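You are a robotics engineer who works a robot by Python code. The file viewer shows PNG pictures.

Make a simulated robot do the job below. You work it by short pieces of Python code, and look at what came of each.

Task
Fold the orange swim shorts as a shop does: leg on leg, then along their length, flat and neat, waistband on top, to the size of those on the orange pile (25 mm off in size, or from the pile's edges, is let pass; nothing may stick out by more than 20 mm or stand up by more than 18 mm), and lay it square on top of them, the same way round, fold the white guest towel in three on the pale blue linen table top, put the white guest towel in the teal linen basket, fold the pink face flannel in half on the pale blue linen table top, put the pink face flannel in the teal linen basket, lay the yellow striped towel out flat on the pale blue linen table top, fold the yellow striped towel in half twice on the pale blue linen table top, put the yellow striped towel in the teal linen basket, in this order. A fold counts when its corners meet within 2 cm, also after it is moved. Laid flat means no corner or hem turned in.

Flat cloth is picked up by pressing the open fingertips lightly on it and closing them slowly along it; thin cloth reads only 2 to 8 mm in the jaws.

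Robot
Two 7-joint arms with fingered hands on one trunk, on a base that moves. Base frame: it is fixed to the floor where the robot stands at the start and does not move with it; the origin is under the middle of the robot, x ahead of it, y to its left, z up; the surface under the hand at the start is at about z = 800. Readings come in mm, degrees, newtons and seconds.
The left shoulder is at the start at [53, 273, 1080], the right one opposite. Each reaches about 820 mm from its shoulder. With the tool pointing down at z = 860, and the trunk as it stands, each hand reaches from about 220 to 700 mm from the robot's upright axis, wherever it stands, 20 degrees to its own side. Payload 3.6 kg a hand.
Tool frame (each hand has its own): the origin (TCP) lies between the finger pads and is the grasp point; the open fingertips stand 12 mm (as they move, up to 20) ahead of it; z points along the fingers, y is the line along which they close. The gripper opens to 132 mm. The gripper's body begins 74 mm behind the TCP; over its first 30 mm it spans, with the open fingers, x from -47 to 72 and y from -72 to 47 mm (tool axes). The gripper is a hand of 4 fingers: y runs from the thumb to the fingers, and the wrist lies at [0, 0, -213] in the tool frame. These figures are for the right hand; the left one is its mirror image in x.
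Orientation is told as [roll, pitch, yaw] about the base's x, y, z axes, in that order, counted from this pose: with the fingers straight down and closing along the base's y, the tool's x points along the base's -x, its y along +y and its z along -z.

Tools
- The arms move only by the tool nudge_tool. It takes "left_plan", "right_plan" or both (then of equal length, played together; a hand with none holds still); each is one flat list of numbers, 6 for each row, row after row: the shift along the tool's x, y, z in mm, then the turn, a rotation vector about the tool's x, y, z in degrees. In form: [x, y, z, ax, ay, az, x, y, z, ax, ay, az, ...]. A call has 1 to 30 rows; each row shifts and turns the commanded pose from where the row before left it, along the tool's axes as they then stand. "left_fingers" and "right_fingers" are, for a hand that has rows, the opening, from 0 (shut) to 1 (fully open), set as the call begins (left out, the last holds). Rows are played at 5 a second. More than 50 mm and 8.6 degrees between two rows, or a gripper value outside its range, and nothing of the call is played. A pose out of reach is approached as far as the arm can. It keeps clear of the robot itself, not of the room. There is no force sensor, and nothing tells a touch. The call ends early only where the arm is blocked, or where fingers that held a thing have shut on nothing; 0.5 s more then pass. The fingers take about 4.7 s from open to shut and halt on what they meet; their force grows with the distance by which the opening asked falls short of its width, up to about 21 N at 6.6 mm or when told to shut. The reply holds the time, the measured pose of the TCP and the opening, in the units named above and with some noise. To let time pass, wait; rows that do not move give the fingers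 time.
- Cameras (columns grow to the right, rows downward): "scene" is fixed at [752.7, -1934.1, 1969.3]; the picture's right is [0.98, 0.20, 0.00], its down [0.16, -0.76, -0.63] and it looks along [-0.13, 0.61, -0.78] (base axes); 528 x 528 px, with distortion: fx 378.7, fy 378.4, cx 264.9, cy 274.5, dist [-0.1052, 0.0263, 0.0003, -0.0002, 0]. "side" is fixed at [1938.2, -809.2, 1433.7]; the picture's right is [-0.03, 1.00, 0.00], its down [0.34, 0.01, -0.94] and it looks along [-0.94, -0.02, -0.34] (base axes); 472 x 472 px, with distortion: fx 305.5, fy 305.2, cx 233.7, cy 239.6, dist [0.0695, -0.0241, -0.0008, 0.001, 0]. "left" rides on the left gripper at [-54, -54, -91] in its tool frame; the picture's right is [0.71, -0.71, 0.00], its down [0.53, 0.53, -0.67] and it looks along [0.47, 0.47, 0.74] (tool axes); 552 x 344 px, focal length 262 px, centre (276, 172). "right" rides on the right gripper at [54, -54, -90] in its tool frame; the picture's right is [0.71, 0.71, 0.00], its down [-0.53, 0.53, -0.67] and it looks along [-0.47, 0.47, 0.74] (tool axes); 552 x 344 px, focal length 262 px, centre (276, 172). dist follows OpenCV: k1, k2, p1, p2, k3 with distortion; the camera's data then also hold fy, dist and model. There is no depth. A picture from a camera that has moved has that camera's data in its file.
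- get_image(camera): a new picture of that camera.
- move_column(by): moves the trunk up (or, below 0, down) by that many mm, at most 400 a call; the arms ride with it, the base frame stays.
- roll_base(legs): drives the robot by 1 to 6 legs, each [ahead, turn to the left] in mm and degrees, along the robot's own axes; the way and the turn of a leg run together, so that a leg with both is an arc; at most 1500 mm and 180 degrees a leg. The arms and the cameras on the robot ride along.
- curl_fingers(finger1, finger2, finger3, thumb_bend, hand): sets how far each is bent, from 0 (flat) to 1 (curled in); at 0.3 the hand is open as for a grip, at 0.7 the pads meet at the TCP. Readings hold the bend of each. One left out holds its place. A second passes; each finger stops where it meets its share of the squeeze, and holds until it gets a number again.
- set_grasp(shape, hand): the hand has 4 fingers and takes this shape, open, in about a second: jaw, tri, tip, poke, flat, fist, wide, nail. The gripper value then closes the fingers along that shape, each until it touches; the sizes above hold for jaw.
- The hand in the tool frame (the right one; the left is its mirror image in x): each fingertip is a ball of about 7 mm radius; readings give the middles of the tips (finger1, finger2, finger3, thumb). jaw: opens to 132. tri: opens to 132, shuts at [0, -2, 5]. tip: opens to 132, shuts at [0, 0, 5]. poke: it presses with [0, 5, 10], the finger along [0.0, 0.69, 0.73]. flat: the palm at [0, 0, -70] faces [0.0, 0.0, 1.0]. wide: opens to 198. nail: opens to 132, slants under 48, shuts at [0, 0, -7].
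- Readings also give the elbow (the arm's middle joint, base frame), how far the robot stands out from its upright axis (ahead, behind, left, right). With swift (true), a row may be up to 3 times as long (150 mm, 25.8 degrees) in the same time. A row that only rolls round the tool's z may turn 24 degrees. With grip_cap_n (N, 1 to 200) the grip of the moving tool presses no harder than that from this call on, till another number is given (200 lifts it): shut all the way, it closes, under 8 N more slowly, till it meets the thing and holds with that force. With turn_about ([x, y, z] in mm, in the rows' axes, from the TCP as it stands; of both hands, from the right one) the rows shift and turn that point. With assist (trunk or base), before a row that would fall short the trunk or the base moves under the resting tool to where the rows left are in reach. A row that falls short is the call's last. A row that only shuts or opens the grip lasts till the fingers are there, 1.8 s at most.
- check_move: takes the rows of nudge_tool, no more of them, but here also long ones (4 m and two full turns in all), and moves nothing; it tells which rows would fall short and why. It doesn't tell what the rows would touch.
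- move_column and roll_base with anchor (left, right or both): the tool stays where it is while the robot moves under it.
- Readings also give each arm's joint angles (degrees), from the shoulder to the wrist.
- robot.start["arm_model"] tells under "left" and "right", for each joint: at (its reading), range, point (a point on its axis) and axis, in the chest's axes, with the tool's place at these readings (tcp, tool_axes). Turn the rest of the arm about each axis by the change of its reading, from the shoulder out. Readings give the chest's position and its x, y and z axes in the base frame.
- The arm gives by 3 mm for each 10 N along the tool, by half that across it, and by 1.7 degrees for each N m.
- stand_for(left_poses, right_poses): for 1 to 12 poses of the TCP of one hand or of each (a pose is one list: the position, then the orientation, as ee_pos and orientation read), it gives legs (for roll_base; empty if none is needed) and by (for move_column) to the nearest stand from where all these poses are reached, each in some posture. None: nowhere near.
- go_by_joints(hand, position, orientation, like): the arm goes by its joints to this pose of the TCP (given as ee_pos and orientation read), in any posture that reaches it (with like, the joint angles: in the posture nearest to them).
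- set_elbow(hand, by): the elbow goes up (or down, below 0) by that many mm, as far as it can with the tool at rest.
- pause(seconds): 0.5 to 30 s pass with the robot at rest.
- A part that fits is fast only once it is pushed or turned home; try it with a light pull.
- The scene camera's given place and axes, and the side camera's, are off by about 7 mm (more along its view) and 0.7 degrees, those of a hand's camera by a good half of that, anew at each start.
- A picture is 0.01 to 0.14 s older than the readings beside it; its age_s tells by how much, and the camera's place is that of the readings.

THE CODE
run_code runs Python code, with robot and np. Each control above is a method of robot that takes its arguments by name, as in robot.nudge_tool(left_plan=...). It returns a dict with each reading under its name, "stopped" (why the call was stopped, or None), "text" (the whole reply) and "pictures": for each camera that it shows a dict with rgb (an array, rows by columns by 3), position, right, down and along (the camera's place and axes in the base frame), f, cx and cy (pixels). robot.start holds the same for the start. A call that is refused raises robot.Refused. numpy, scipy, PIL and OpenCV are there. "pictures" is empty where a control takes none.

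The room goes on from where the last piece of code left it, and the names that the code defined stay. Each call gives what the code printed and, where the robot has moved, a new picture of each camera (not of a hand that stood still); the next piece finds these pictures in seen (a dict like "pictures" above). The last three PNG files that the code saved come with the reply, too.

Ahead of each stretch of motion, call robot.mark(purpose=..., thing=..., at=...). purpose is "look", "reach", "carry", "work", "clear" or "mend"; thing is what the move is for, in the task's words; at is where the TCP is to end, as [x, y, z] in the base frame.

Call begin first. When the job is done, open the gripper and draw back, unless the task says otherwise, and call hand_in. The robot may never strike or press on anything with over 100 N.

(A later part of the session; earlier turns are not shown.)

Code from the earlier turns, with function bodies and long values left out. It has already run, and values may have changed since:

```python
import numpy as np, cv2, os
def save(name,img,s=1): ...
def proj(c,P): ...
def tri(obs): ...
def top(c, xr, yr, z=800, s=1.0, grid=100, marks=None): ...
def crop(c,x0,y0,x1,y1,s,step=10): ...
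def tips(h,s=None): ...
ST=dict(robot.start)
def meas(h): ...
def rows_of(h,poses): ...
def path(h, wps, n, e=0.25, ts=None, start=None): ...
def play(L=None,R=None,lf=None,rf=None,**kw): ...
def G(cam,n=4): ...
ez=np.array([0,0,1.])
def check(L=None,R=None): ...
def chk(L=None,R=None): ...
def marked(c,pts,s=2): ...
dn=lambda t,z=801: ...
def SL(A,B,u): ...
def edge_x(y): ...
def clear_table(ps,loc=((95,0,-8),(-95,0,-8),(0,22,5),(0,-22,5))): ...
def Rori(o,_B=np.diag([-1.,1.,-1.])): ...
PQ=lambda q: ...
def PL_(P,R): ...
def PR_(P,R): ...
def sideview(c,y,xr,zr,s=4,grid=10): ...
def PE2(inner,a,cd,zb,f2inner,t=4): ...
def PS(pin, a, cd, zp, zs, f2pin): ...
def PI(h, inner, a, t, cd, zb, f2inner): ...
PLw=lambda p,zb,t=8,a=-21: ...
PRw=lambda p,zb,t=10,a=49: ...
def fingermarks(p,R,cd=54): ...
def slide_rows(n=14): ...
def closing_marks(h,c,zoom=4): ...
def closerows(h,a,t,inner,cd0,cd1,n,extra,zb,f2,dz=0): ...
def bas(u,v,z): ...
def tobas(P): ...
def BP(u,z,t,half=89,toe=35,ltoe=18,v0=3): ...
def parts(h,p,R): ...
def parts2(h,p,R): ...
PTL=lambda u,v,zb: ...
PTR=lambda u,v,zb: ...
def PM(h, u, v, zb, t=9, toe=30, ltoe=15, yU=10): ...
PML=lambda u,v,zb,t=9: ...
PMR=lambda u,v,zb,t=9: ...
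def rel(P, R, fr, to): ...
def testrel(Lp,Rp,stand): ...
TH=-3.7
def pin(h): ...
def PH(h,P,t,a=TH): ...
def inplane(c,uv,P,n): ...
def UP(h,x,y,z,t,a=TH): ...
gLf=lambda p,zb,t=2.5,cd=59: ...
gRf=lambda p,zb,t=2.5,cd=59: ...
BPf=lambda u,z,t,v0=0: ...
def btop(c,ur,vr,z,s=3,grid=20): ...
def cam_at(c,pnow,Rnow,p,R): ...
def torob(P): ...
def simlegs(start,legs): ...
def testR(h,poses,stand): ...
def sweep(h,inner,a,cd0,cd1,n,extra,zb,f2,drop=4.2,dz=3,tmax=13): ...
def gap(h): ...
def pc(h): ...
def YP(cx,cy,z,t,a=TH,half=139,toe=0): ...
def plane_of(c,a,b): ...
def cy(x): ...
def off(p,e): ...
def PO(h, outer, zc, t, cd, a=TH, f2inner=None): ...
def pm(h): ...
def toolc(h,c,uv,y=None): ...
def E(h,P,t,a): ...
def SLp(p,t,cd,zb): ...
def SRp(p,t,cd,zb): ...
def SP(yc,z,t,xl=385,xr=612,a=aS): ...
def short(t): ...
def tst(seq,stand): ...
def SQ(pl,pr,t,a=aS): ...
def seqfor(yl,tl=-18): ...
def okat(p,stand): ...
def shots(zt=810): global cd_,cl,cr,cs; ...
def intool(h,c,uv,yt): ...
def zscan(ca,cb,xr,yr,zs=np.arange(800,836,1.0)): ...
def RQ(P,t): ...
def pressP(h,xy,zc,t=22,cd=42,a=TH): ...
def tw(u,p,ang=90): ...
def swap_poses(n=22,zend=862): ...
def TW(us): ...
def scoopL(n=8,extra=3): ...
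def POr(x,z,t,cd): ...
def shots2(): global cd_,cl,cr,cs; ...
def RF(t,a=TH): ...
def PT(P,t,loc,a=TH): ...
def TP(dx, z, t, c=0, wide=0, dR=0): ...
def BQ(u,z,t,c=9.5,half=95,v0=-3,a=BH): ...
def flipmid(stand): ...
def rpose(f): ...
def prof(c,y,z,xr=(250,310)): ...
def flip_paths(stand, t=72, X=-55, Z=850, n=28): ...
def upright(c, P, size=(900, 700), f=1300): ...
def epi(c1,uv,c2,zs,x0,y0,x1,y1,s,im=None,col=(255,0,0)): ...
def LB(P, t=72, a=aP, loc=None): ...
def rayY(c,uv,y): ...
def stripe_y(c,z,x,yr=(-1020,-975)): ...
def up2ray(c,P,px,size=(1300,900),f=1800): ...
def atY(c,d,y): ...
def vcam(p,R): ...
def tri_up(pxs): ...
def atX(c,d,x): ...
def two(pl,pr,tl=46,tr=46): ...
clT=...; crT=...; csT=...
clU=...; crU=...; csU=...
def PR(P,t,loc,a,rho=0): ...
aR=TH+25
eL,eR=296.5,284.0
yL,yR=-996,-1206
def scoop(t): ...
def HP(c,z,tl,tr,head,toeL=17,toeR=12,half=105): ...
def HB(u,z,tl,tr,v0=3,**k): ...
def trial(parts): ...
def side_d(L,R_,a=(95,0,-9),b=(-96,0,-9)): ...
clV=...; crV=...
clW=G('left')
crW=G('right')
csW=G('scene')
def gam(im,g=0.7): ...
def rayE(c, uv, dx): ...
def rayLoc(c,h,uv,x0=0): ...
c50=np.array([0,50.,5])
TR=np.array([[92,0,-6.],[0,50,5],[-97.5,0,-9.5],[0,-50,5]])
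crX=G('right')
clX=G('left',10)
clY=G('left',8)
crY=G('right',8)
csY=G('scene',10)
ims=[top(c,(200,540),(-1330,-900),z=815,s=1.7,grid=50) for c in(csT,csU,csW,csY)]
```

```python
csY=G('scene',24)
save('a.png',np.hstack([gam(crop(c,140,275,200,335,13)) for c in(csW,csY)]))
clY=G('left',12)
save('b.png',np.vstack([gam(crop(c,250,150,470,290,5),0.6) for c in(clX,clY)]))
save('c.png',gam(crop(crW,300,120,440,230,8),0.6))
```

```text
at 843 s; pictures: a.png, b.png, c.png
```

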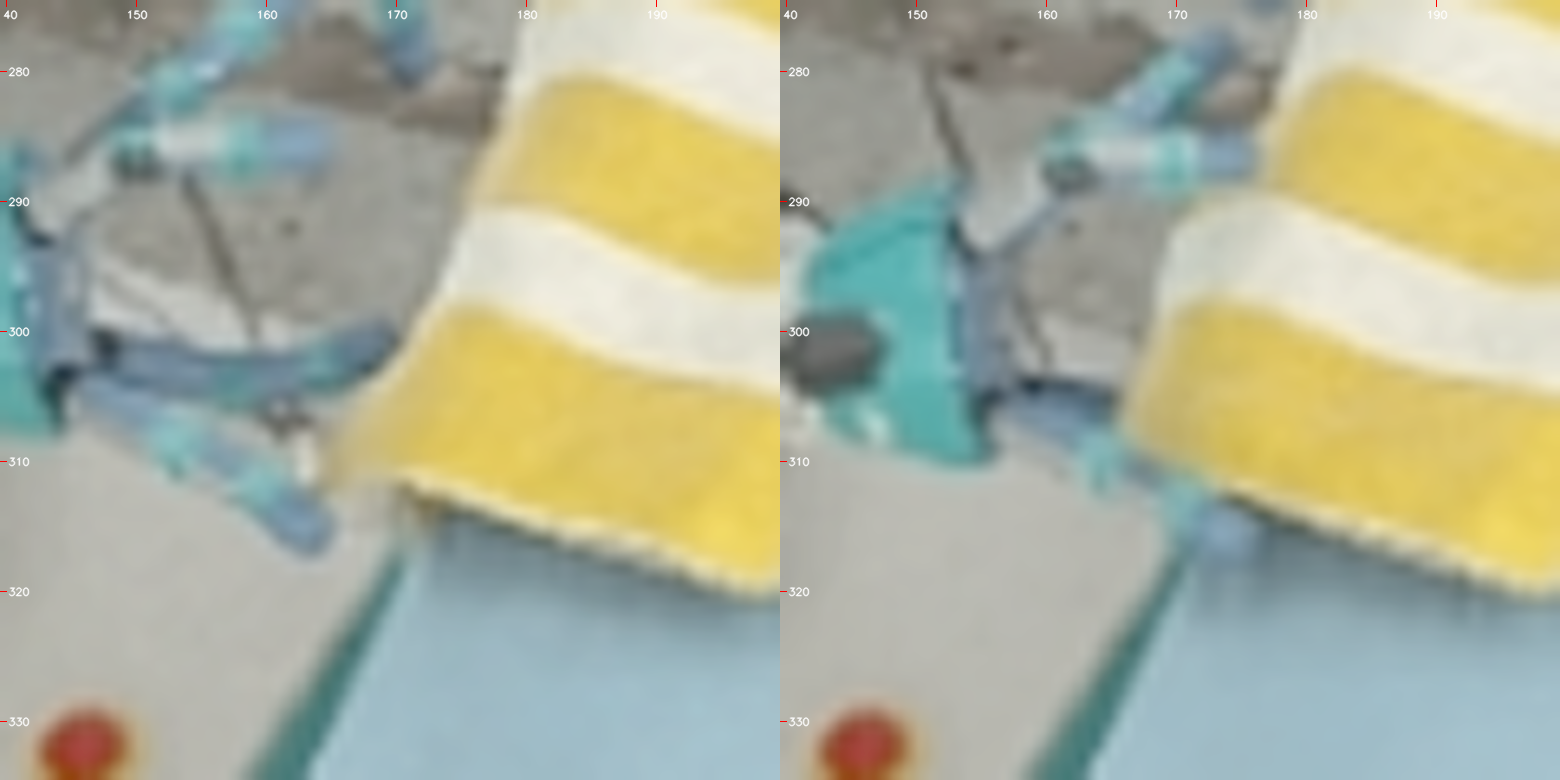

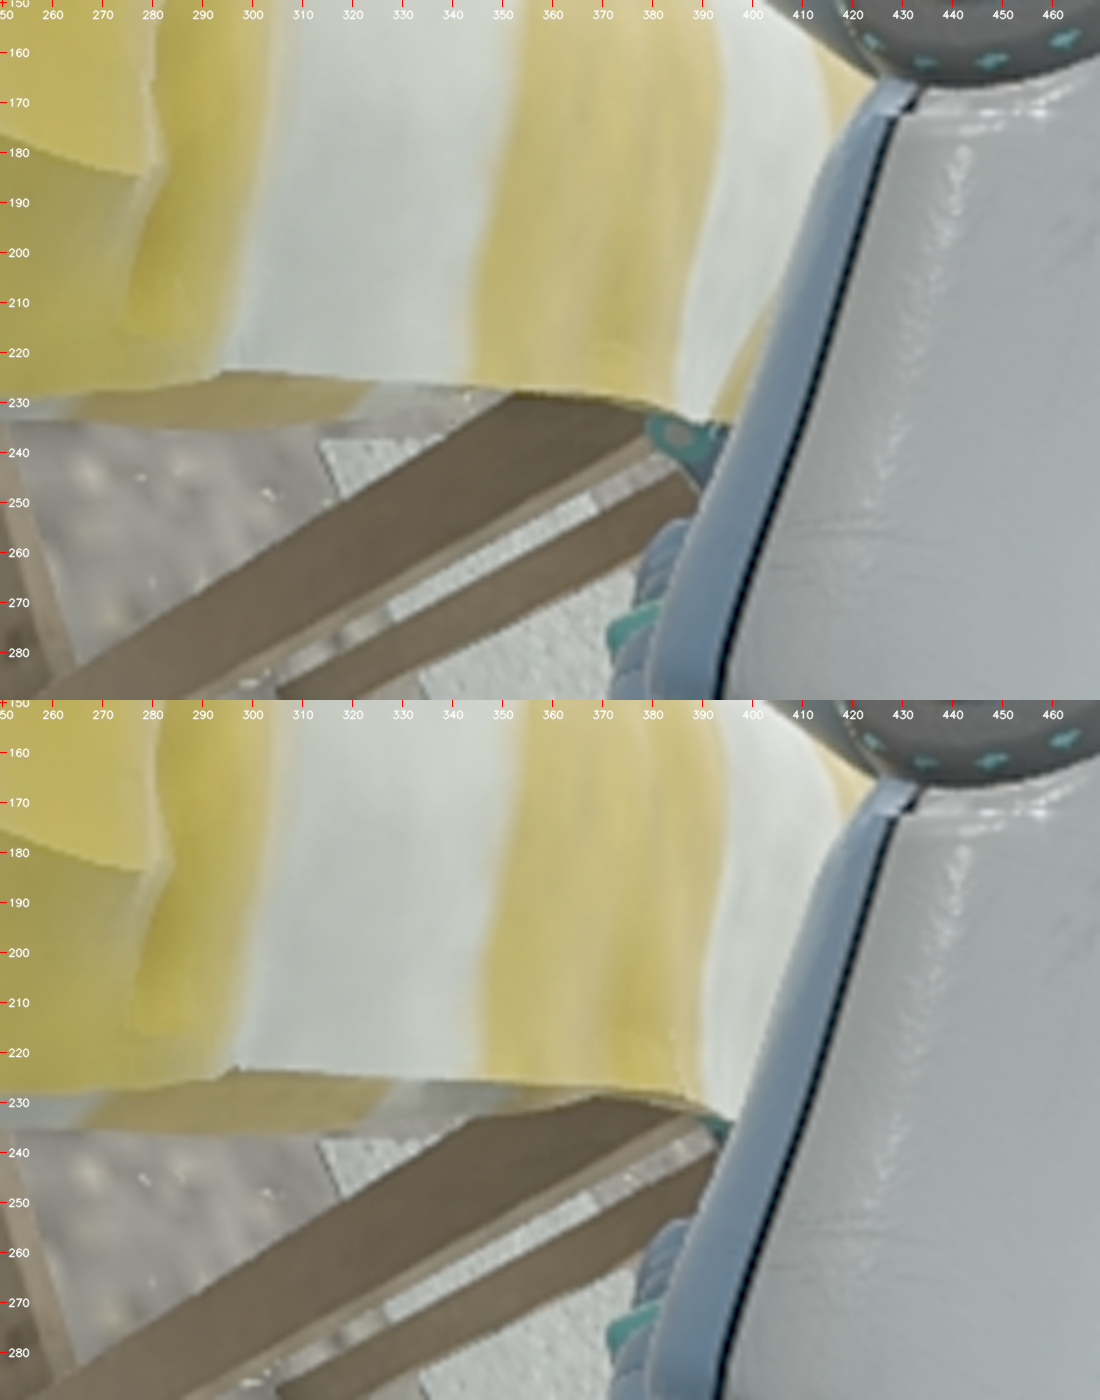

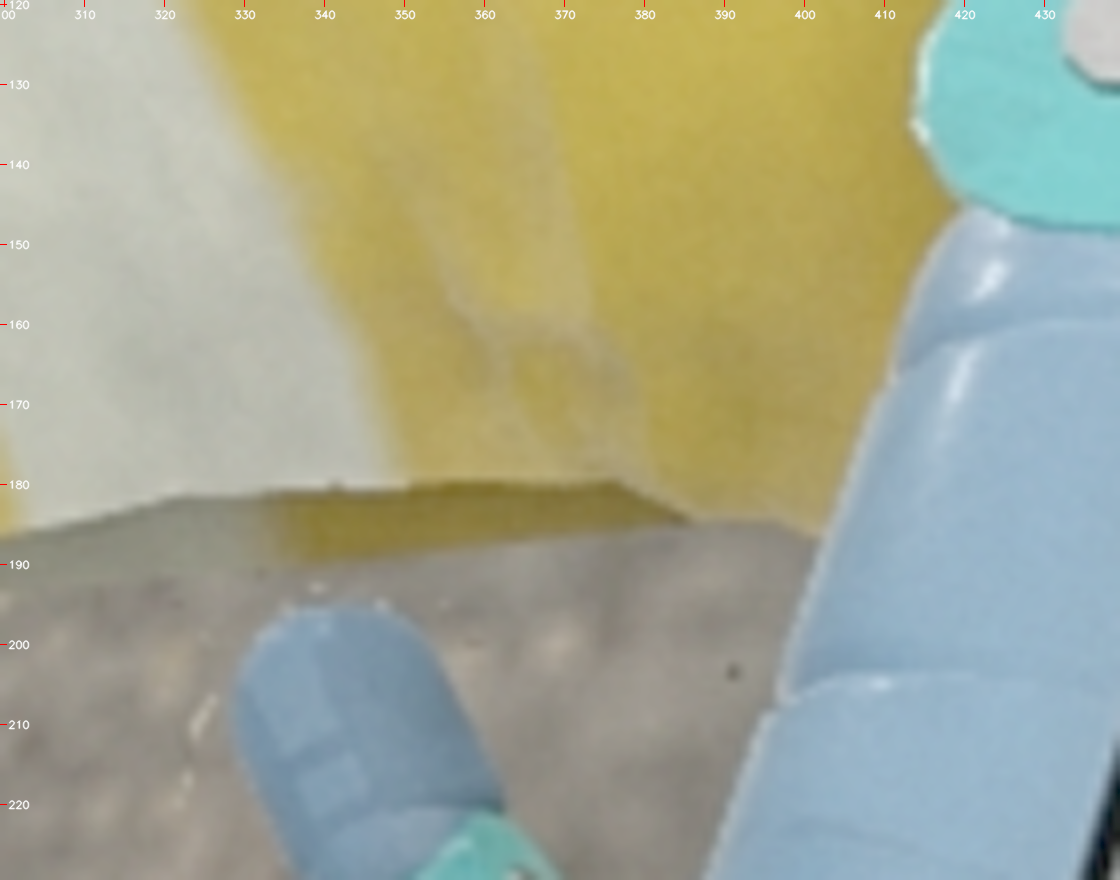

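```python
for n_,a_,b_ in [('t2',(262,152),(211,205)),('t3',(332,167),(232,202)),('t4',(370,174),(253,199)),('t5',(410,183),(293,195))]:
    X_,r_=tri([(clW,a_),(crW,b_)]);print(n_,X_.round(1),r_)
print(tri([(clW,(332,167)),(clX,(321,233))]))
r_=robot.get_image(camera='right')
print(r_['text'][:900])
print([k for k in r_])
```

```text
t2 [  270.  -1012.8   758.8] [2.9, 2.9]
t3 [  262.5 -1066.1   759.9] [1.9, 1.9]
t4 [  258.6 -1103.8   759.7] [1.9, 1.9]
t5 [  253.6 -1154.6   757.4] [2.0, 2.0]
(array([  261.78, -1063.73,   763.63]), [0.6, 0.6])
taken
['stopped', 'text', 'taken', 'pictures']
at 843 s; pictures: none, as the robot has not moved
```

```python
w1=PR([268,yR,751],90,c50,aR,-8);w2=PR([241,yR,742],90,c50,aR,-8);w3=PR([214,yR,700],90,c50,aR,-4)
R_=path('right',[w1,w2,w3],21,e=0.15,ts=np.array([1.1,2.3,3.6]))
if check(None,R_):
    robot.mark(purpose='mend',thing='yellow striped towel',at=[float(v) for v in w3[0]])
    play(None,R_,rf=0.67)
    print(tips('right',ST).round(1),tips('left',ST).round(1))
    crZ=G('right',10);clZ=G('left',8);csZ=G('scene',8)
    save('a.png',cv2.resize(gam(crZ['rgb'],0.6),None,fx=2.6,fy=2.6,interpolation=cv2.INTER_CUBIC))
    save('b.png',gam(upright(crZ,[270,-1180,770],(1400,800),900),0.6))
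    save('c.png',top(csZ,(200,540),(-1330,-900),z=815,s=1.7,grid=50))
```

```text
right n 21 max step 8.5 0.6
every row is in reach
[[  238.2 -1291.6   755.5]
 [  216.4 -1205.4   698.8]
 [  166.2 -1117.2   742.3]
 [  214.1 -1199.6   799.8]] [[  312.4  -908.    816.5]
 [  283.4  -995.8   771. ]
 [  223.8 -1078.1   790.3]
 [  278.1 -1006.2   854.3]]
at 848 s; pictures: scene, right, side, a.png, b.png, c.png
```

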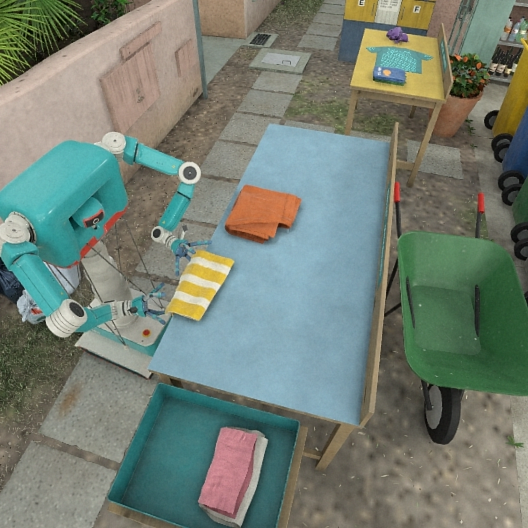

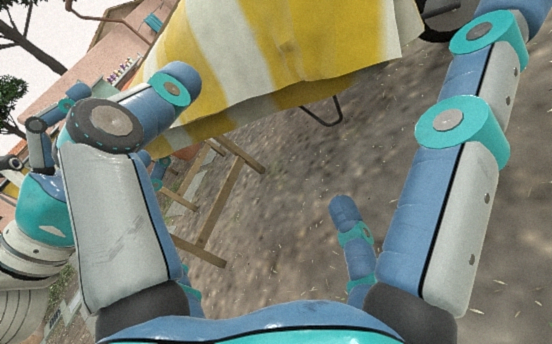

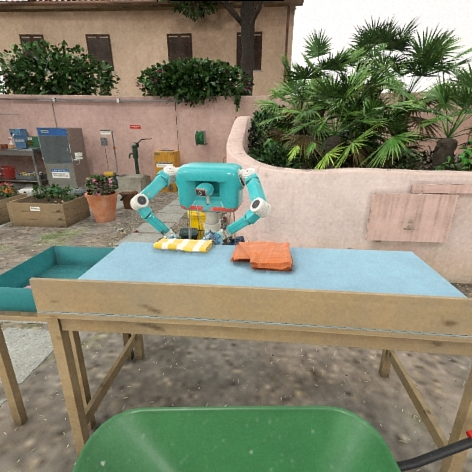

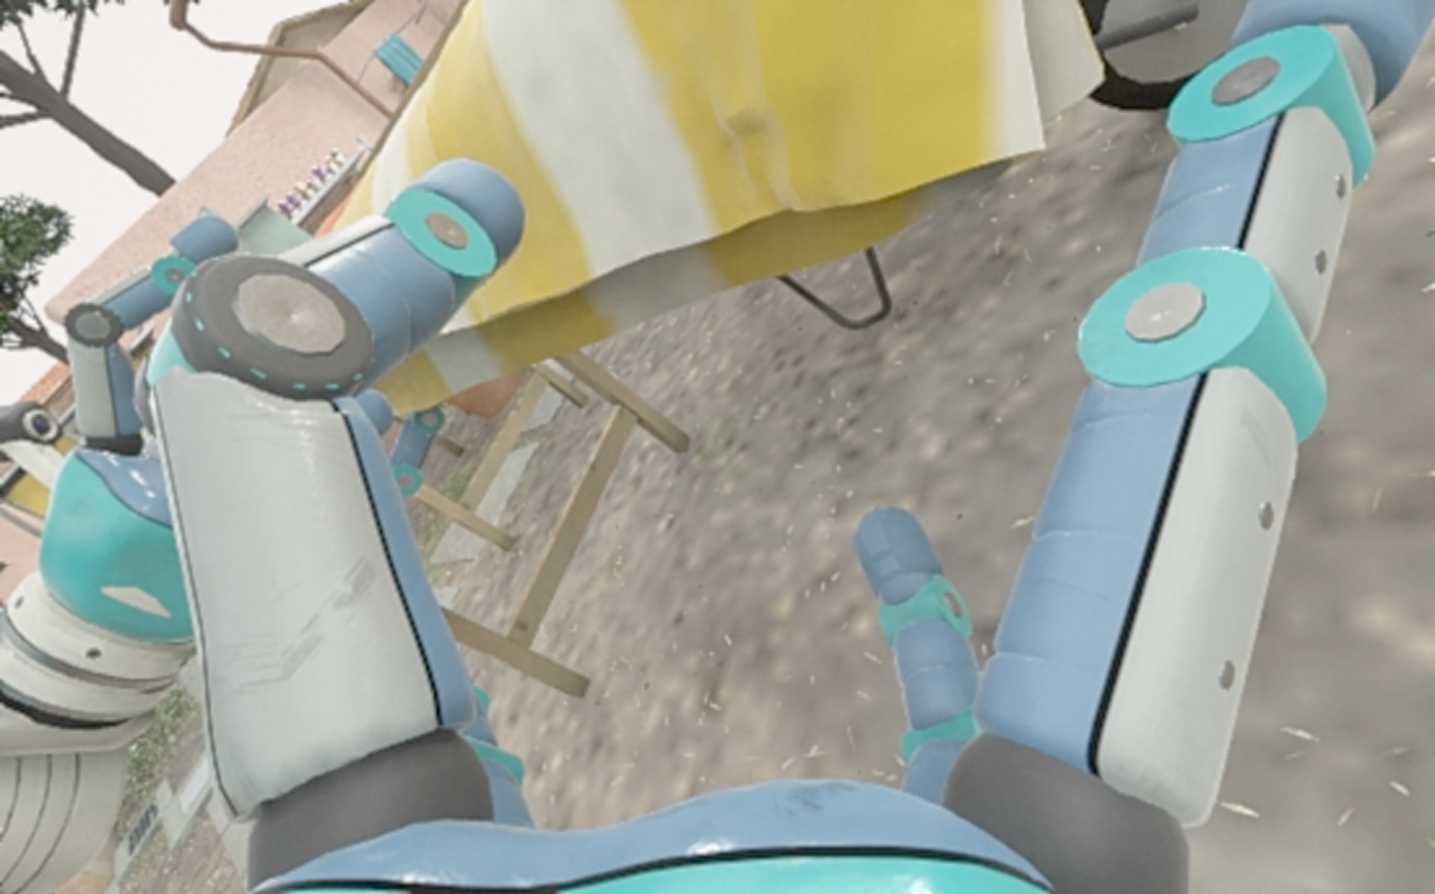

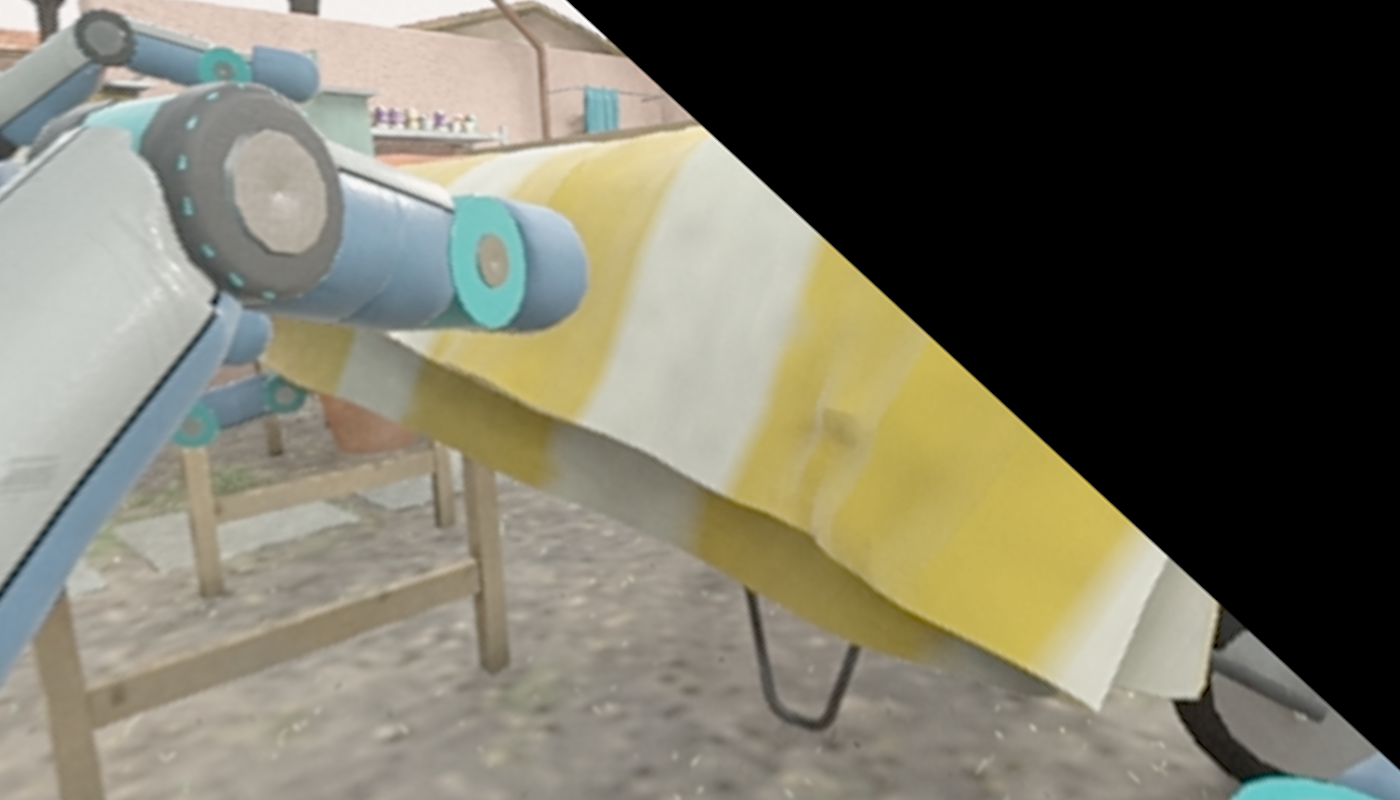

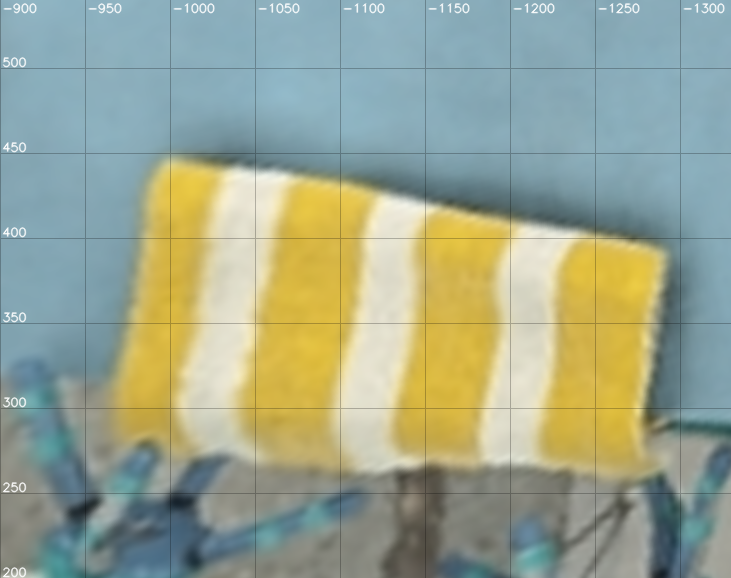

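```python
for n_,a_,b_ in [('t3',(232,202),(172,152)),('t4',(253,199),(193,143)),('t5',(293,195),(232,129)),('t6',(333,190),(280,110)),('s5',(302,185),(226,108)),('s6',(349,180),(276,91))]:
    X_,r_=tri([(crW,a_),(crZ,b_)]);print(n_,X_.round(1),r_)
for n_,uv in [('t5',(232,129)),('t6',(280,110)),('mid',(320,100)),('t7',(352,85)),('s7',(381,63)),('c34',(402,57)),('c12',(424,30)),('c12b',(404,45))]:
    print(n_,[rayE(crZ,uv,d_).tolist() for d_ in(-10,-20,-30,-40,-50)])
print(crZ['position'])
save('a.png',gam(crop(crZ,320,0,460,110,9),0.7))
save('b.png',gam(crop(csZ,150,285,200,330,16),0.7))
```

```text
t3 [  261.4 -1060.4   756.7] [2.2, 2.2]
t4 [  260.2 -1095.6   754.3] [1.2, 1.2]
t5 [  256.4 -1147.1   750.4] [0.6, 0.6]
t6 [  255.8 -1187.    746.7] [2.4, 2.4]
s5 [  246.  -1174.7   769.1] [3.0, 3.0]
s6 [  246.6 -1207.1   762.1] [2.0, 2.0]
t5 [[279.3, -1117.7, 739.1], [268.5, -1131.2, 744.4], [257.7, -1144.6, 749.7], [246.9, -1158.1, 755.0], [236.0, -1171.6, 760.3]]
t6 [[276.0, -1172.7, 736.0], [265.4, -1181.7, 741.6], [254.9, -1190.8, 747.1], [244.4, -1199.9, 752.7], [233.8, -1209.0, 758.2]]
mid [[274.2, -1203.2, 730.5], [263.8, -1209.9, 736.5], [253.4, -1216.5, 742.4], [243.0, -1223.1, 748.4], [232.6, -1229.7, 754.4]]
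t7 [[272.8, -1225.8, 731.0], [262.5, -1230.7, 736.9], [252.2, -1235.5, 742.9], [242.0, -1240.3, 748.8], [231.7, -1245.1, 754.8]]
s7 [[271.7, -1244.8, 735.7], [261.5, -1248.1, 741.3], [251.3, -1251.4, 746.9], [241.1, -1254.7, 752.4], [230.9, -1258.0, 758.0]]
c34 [[271.1, -1254.2, 733.9], [261.0, -1256.8, 739.6], [250.8, -1259.3, 745.3], [240.7, -1261.8, 751.0], [230.5, -1264.4, 756.8]]
c12 [[270.4, -1266.4, 741.3], [260.3, -1268.0, 746.4], [250.2, -1269.5, 751.6], [240.1, -1271.1, 756.7], [230.0, -1272.7, 761.8]]
c12b [[271.0, -1257.2, 739.1], [260.8, -1259.5, 744.4], [250.7, -1261.8, 749.7], [240.5, -1264.1, 755.0], [230.4, -1266.4, 760.3]]
[  144.29 -1286.05   805.33]
at 848 s; pictures: a.png, b.png
```

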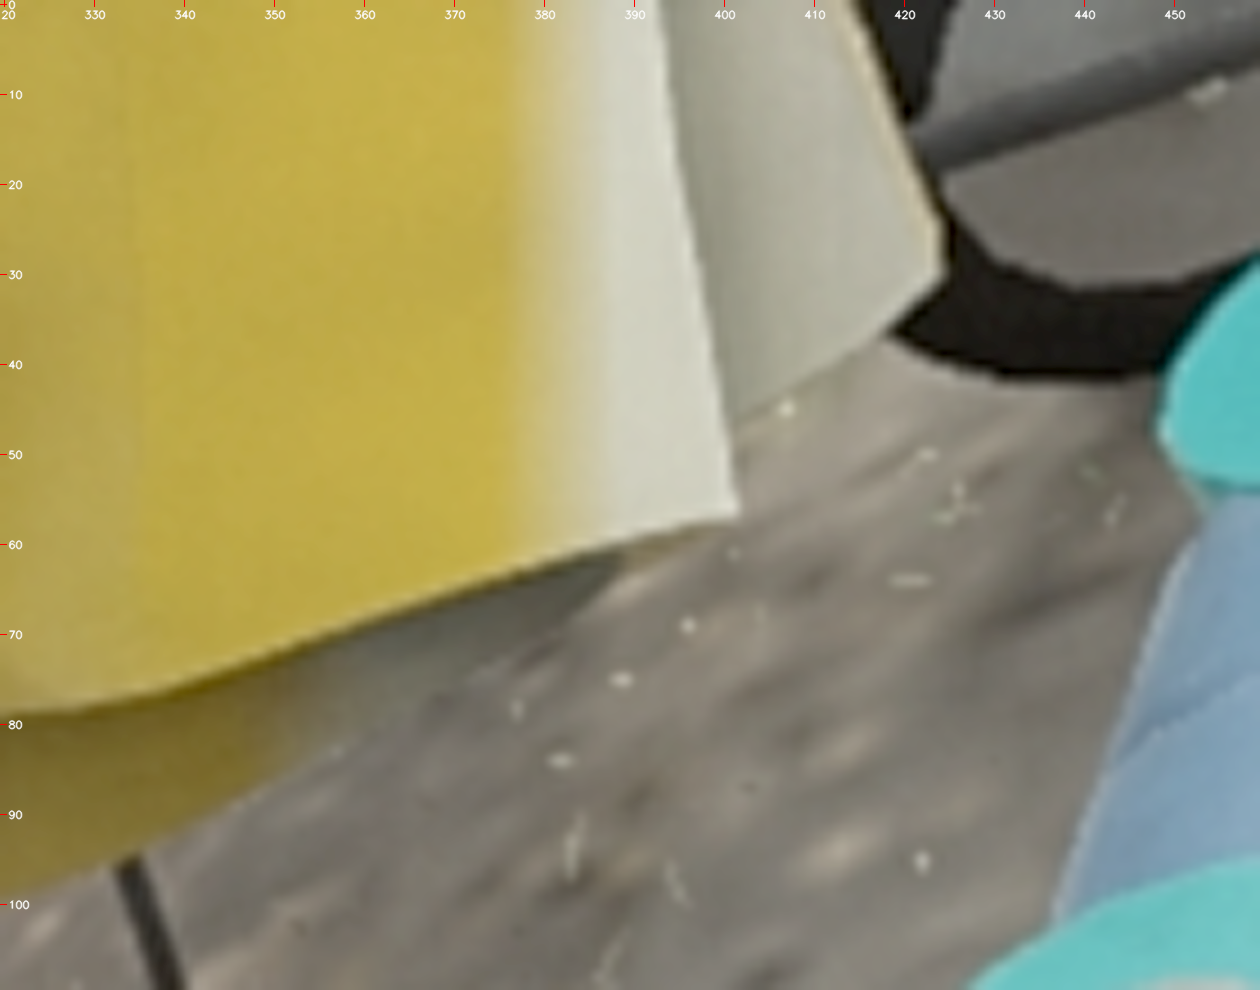

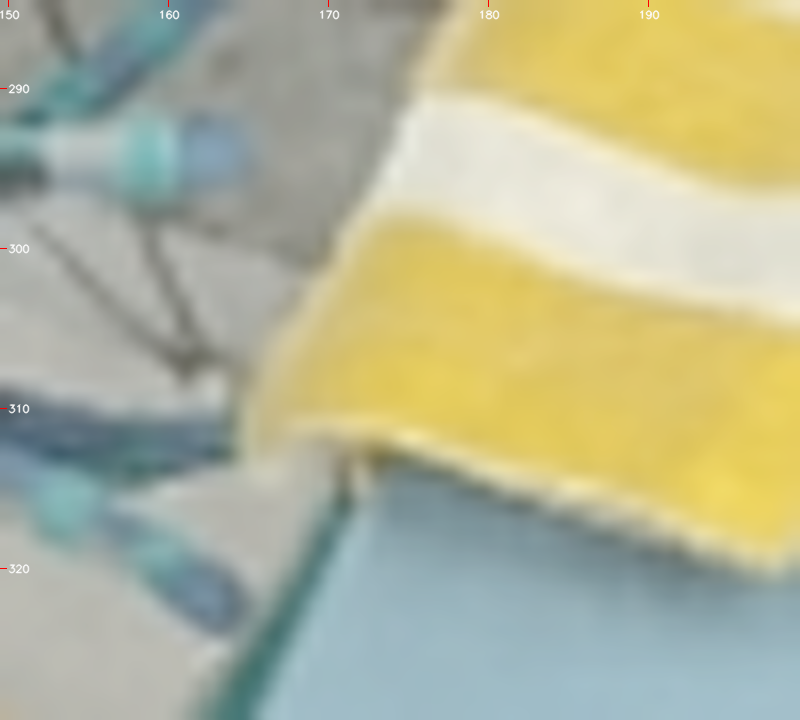

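```python
c32=np.array([0,32.6,4.4])
def test1(h,poses,n=12):
    ps=path(h,poses,n)
    return short(robot.check_move(**{h+'_plan':rows_of(h,ps)})['text'])
for t in (125,120,110):
    for toe in (10,18):
        a=PR([225,yR,665],t,c50,TH+toe,0);b=PR([eR+4,yR,728],t,c50,TH+toe,0)
        print(t,toe,test1('right',[a]),test1('right',[b]),(b[0]+TR@b[1].T).round(0).tolist())
print(ST['right_joint angles'],ST['stands out'],ST['trunk travel left (down, up)'])
```

```text
125 10 ['every row is in reach'] ['every row is in reach'] [[261.0, -1302.0, 763.0], [288.0, -1206.0, 728.0], [237.0, -1114.0, 761.0], [231.0, -1212.0, 810.0]]
125 18 ['every row is in reach'] ['every row is in reach'] [[274.0, -1304.0, 763.0], [288.0, -1206.0, 728.0], [225.0, -1122.0, 761.0], [232.0, -1220.0, 810.0]]
120 10 ['every row is in reach'] ['every row is in reach'] [[264.0, -1301.0, 766.0], [288.0, -1206.0, 728.0], [240.0, -1113.0, 764.0], [238.0, -1211.0, 815.0]]
120 18 ['every row is in reach'] ['every row is in reach'] [[277.0, -1304.0, 766.0], [288.0, -1206.0, 728.0], [228.0, -1121.0, 764.0], [240.0, -1218.0, 815.0]]
110 10 ['every row is in reach'] ['every row is in reach'] [[271.0, -1300.0, 771.0], [288.0, -1206.0, 728.0], [247.0, -1112.0, 770.0], [254.0, -1210.0, 822.0]]
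110 18 ['every row is in reach'] ['every row is in reach'] [[284.0, -1302.0, 771.0], [288.0, -1206.0, 728.0], [234.0, -1119.0, 770.0], [255.0, -1214.0, 822.0]]
[61.9, 34.7, -124.7, 99.6, -59.2, -81.8, -45.3] [500.0, 250.0, 460.0, 470.0] [-384.0, 292.0]
at 848 s; pictures: scene, side
```

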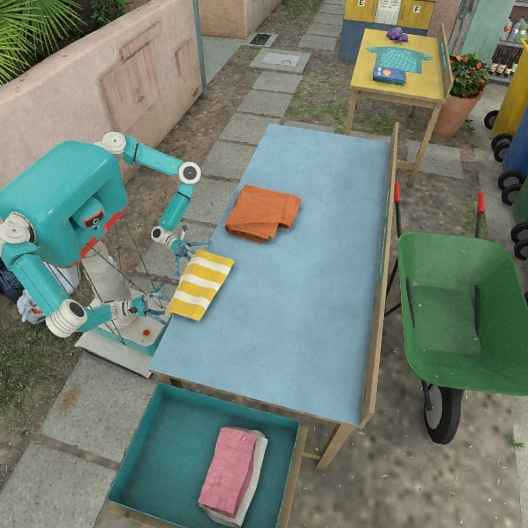

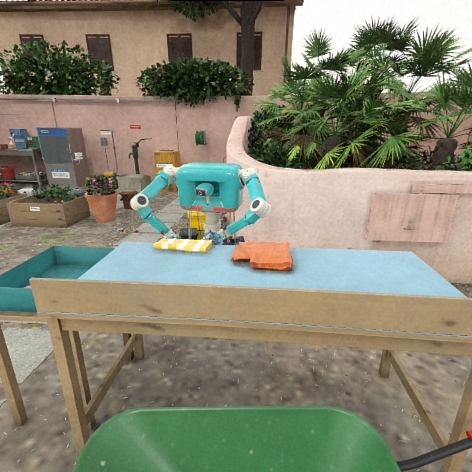

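```python
pR_,RR_=meas('right')
Cr=RR_.T@(crZ['position']-pR_);AxR={k:RR_.T@np.asarray(crZ[k]) for k in('right','down','along')}
def vcamR(p,R):
    c=dict(crZ);c['position']=p+R@Cr
    for k in AxR:c[k]=R@AxR[k]
    return c
pts=np.array([[283,-996,771],[275,-970,775],[275,-1060,765],[270,-1130,755],[268,-1206,748],[262,-1268,745]],float)
ims=[]
for P_,t,toe in [([262,yR,655],125,14),([280,yR,680],125,14),([262,yR,680],125,14),([280,yR,660],125,14)]:
    a=PR(P_,t,c50,TH+toe,0);c=vcamR(*a);uv=proj(c,pts)
    print(P_,c['position'].round(0),uv.round(0).tolist())
    im=crZ['rgb'].copy()
    for q in uv:cv2.circle(im,(int(q[0]),int(q[1])),3,(255,0,0),-1)
    ims.append(im)
save('a.png',np.vstack([np.hstack(ims[:2]),np.hstack(ims[2:])]))
```

```text
[262, -1206, 655] [  136. -1286.   684.] [[142.0, 186.0], [127.0, 195.0], [158.0, 165.0], [190.0, 134.0], [247.0, 72.0], [324.0, -26.0]]
[280, -1206, 680] [  154. -1286.   709.] [[139.0, 211.0], [124.0, 220.0], [156.0, 194.0], [190.0, 167.0], [254.0, 110.0], [344.0, 15.0]]
[262, -1206, 680] [  136. -1286.   709.] [[154.0, 204.0], [139.0, 213.0], [172.0, 186.0], [208.0, 160.0], [272.0, 106.0], [358.0, 21.0]]
[280, -1206, 660] [  154. -1286.   689.] [[129.0, 196.0], [114.0, 205.0], [143.0, 176.0], [174.0, 145.0], [232.0, 80.0], [313.0, -28.0]]
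at 848 s; pictures: a.png
```

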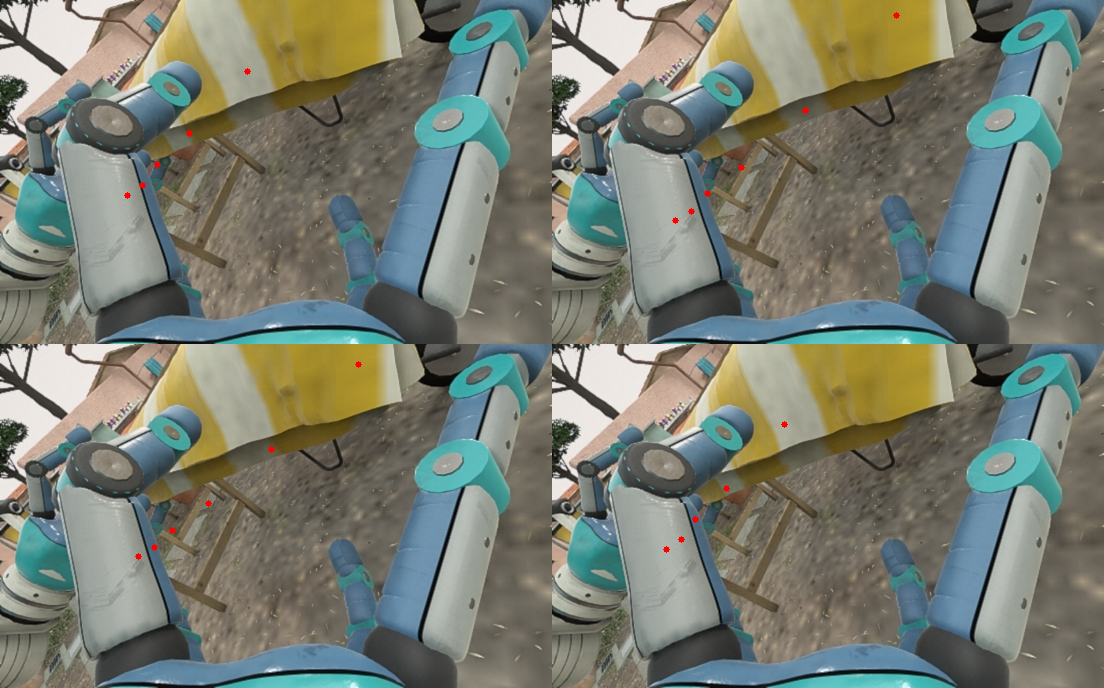

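```python
a=PR([264,yR,672],125,c50,aR,0)
print(proj(vcamR(*a),pts).round(0).tolist(),vcamR(*a)['position'])
R_=path('right',[a],12)
print(np.array([(p[0]+TR@p[1].T)[3] for p in R_]).round(0)[::2].tolist())
if check(None,R_):
    robot.mark(purpose='reach',thing='yellow striped towel',at=[float(v) for v in a[0]])
    play(None,R_)
    print(tips('right',ST).round(1),tips('left',ST).round(1))
    crA2=G('right',16)
    save('a.png',cv2.resize(gam(crA2['rgb'],0.5),None,fx=2.6,fy=2.6,interpolation=cv2.INTER_CUBIC))
    save('b.png',gam(upright(crA2,[275,-1030,770],(1200,700),2200),0.5))
    save('c.png',gam(upright(crA2,[265,-1200,755],(1300,700),1200),0.5))
```

```text
[[180.0, 183.0], [168.0, 191.0], [191.0, 168.0], [215.0, 146.0], [263.0, 94.0], [333.0, 4.0]] [  155.84 -1308.12   700.68]
[[211.0, -1201.0, 798.0], [211.0, -1205.0, 792.0], [211.0, -1211.0, 783.0], [210.0, -1216.0, 775.0], [210.0, -1221.0, 765.0], [210.0, -1226.0, 756.0]]
right n 12 max step 4.7 3.4
every row is in reach
[[  262.6 -1304.6   707.5]
 [  265.  -1205.1   672.7]
 [  191.7 -1129.2   705.5]
 [  211.  -1226.8   755.5]] [[  312.5  -907.9   816.5]
 [  283.5  -995.7   771. ]
 [  223.9 -1078.    790.3]
 [  278.2 -1006.1   854.3]]
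at 851 s; pictures: scene, right, side, a.png, b.png, c.png
```

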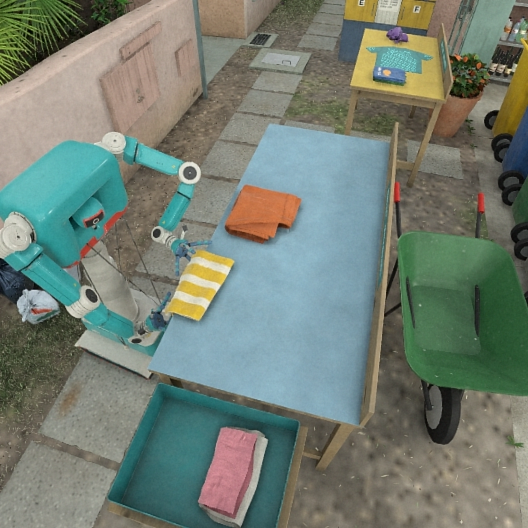

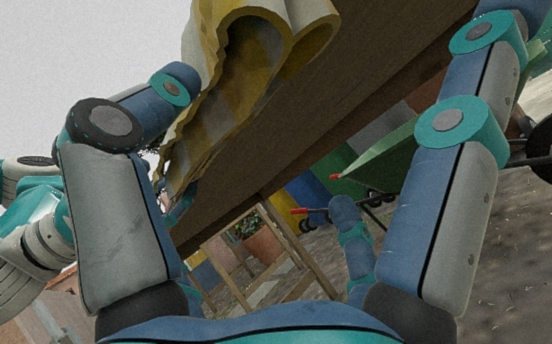

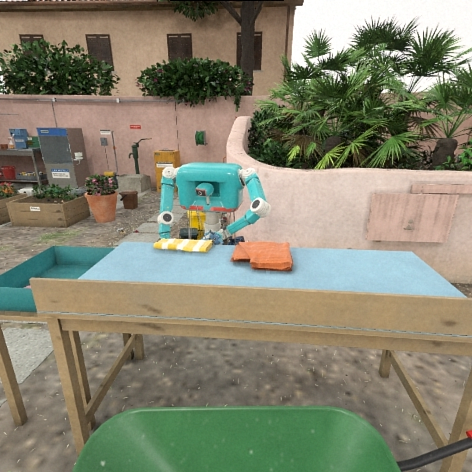

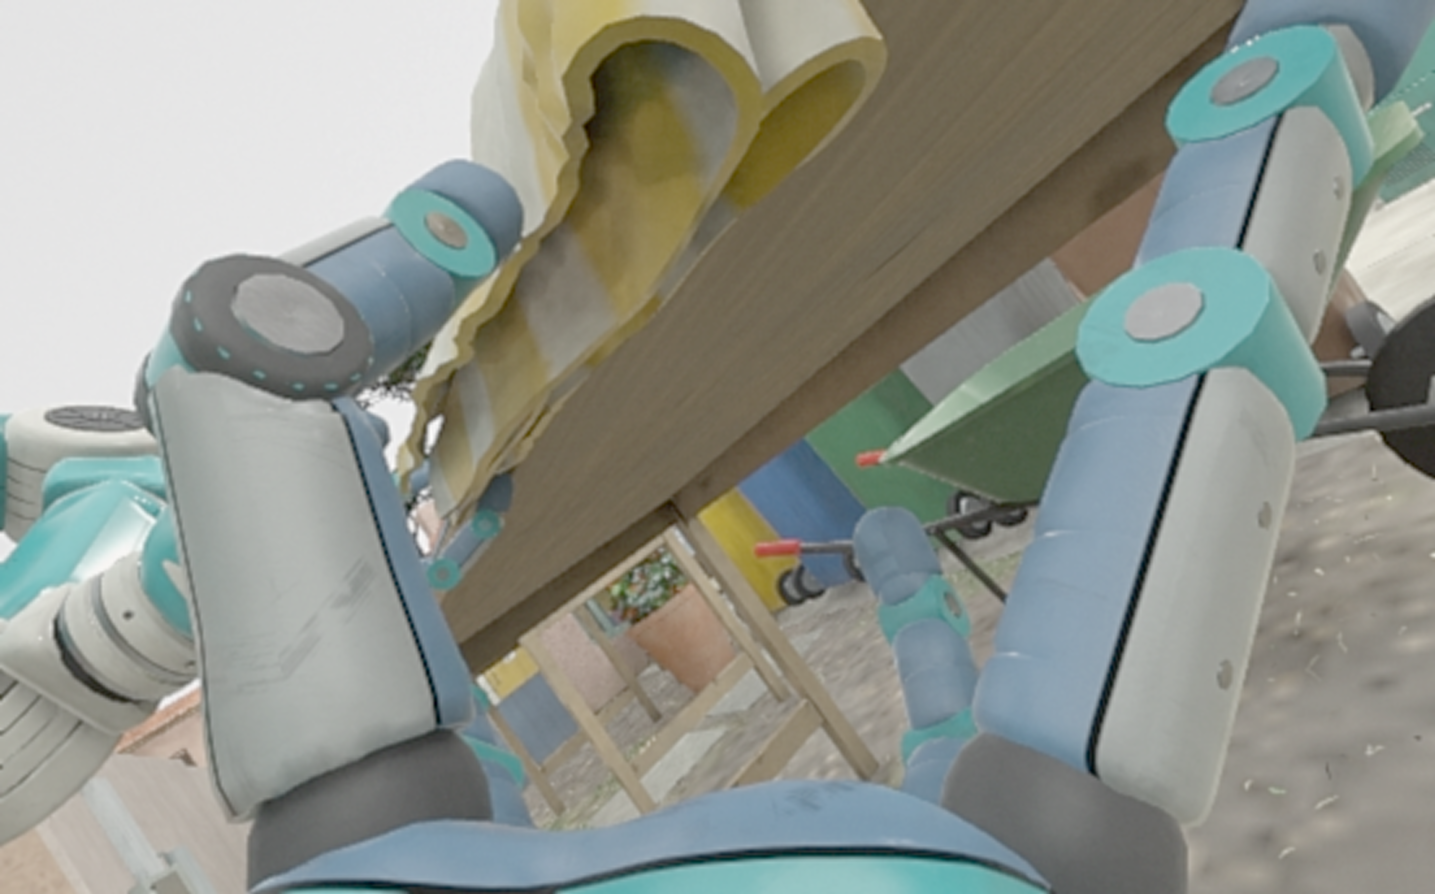

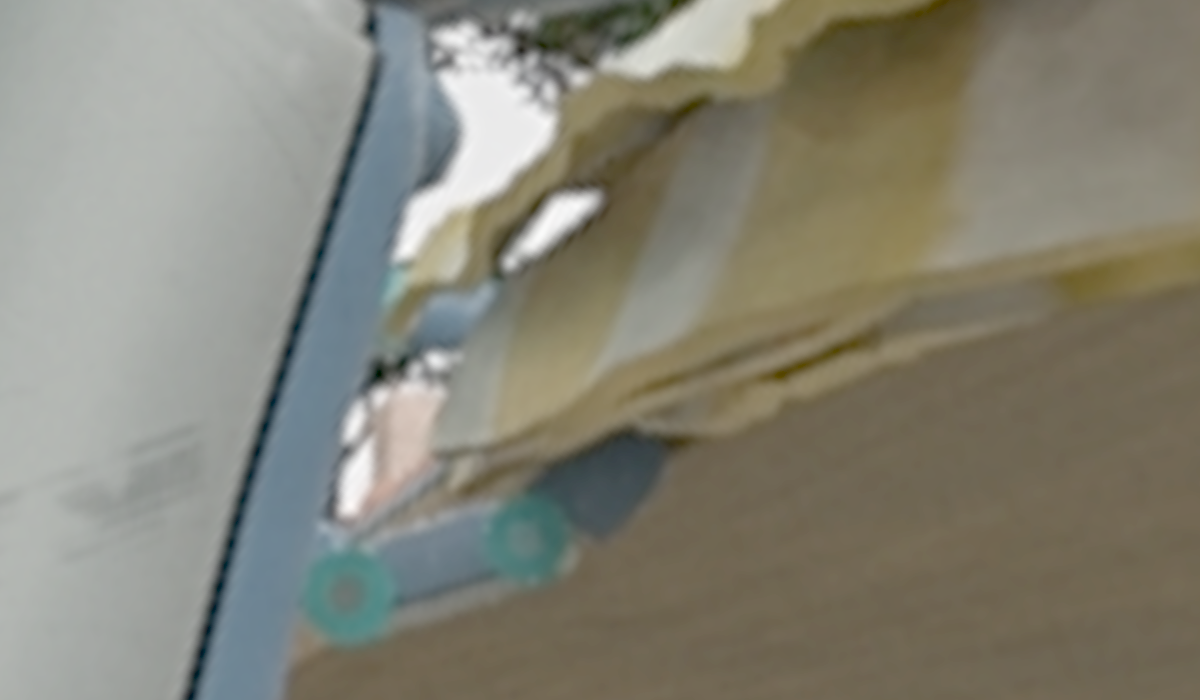

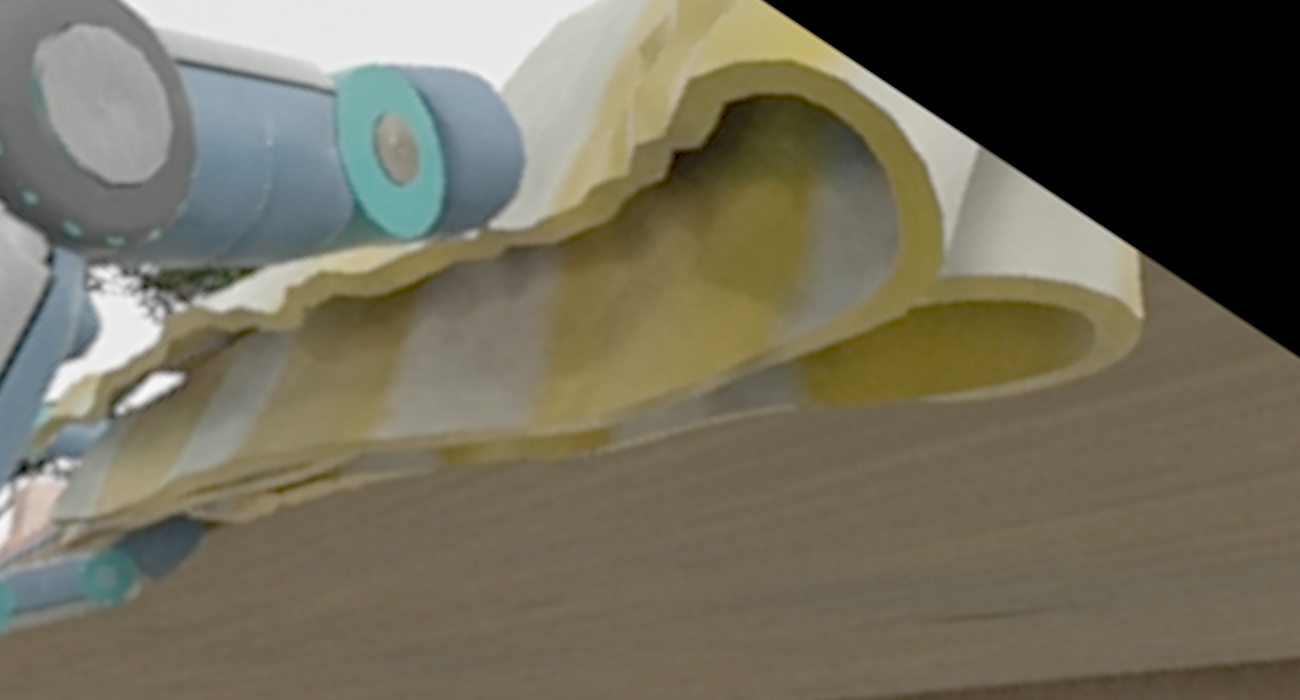

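```python
def unup(c,P,size,f,uv):
    a=np.asarray(P,float)-c['position'];a/=np.linalg.norm(a);r=np.cross(a,ez);r/=np.linalg.norm(r);d=np.cross(a,r)
    return proj(c,c['position']+100*(a+(uv[0]-size[0]/2)/f*r+(uv[1]-size[1]/2)/f*d))
U=lambda uv:unup(crA2,[265,-1200,755],(1300,700),1200,uv)
U2=lambda uv:unup(crA2,[275,-1030,770],(1200,700),2200,uv)
for n_,a_,b_ in [('t3',(172,152),U((172,478))),('t4',(193,143),U((235,462))),('t5',(232,129),U((380,437))),('t6',(280,110),U((532,427))),('t7',(352,85),U((775,345))),('s5',(226,108),U((440,237))),('s6',(276,91),U((555,215)))]:
    X_,r_=tri([(crZ,a_),(crA2,b_)]);print(n_,X_.round(1),r_)
for n_,uv,ys in [('L1 a',(802,405),(-1205,-1212,-1220)),('L1 b',(610,447),(-1168,-1177,-1185)),('L1 c',(442,462),(-1122,-1131,-1140)),('L1 d',(350,478),(-1085,-1095,-1105)),('loop',(1135,320),(-1255,-1262,-1270)),('loop2',(1000,390),(-1240,-1250,-1260))]:
    print(n_,[rayY(crA2,U(uv),y_).tolist() for y_ in ys])
print('left ball',rayY(crA2,U2((615,485)),-996),'joint',rayY(crA2,U2((527,538)),-996))
for uv in[(690,440),(760,410),(860,360),(640,425)]:print(uv,[rayY(crA2,U2(uv),y_).tolist() for y_ in(-996,-1020,-1045,-1070)])
save('a.png',gam(crop(crA2,150,140,230,230,12),0.5))
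```

```text
t3 [  258.6 -1065.    758.5] [1.8, 1.8]
t4 [  257.  -1099.    755.7] [0.3, 0.3]
t5 [  256.1 -1147.9   750.9] [0.8, 0.8]
t6 [  256.8 -1187.5   745.3] [1.3, 1.3]
t7 [  249.8 -1235.1   743.5] [1.4, 1.4]
s5 [  242.3 -1177.9   771.2] [2.4, 2.4]
s6 [  240.9 -1208.5   764.1] [0.5, 0.5]
L1 a [[291.7, -1205.0, 751.9], [282.4, -1212.0, 748.5], [271.8, -1220.0, 744.5]]
L1 b [[288.2, -1168.0, 751.8], [279.6, -1177.0, 748.5], [272.0, -1185.0, 745.6]]
L1 c [[287.6, -1122.0, 757.2], [281.2, -1131.0, 754.5], [274.8, -1140.0, 751.7]]
L1 d [[290.4, -1085.0, 760.7], [284.3, -1095.0, 758.0], [278.3, -1105.0, 755.3]]
loop [[291.2, -1255.0, 751.8], [273.0, -1262.0, 745.0], [252.3, -1270.0, 737.2]]
loop2 [[285.1, -1240.0, 745.0], [265.8, -1250.0, 738.5], [246.6, -1260.0, 731.9]]
left ball [ 292.2 -996.   757. ] joint [ 277.5 -996.   747.9]
(690, 440) [[305.2, -996.0, 765.2], [293.7, -1020.0, 760.2], [281.7, -1045.0, 755.1], [269.7, -1070.0, 749.9]]
(760, 410) [[317.9, -996.0, 771.0], [305.4, -1020.0, 765.6], [292.3, -1045.0, 760.0], [279.3, -1070.0, 754.4]]
(860, 360) [[336.8, -996.0, 781.0], [322.8, -1020.0, 774.8], [308.2, -1045.0, 768.4], [293.7, -1070.0, 762.0]]
(640, 425) [[296.5, -996.0, 766.9], [285.7, -1020.0, 761.8], [274.3, -1045.0, 756.6], [263.0, -1070.0, 751.3]]
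at 851 s; pictures: a.png
```

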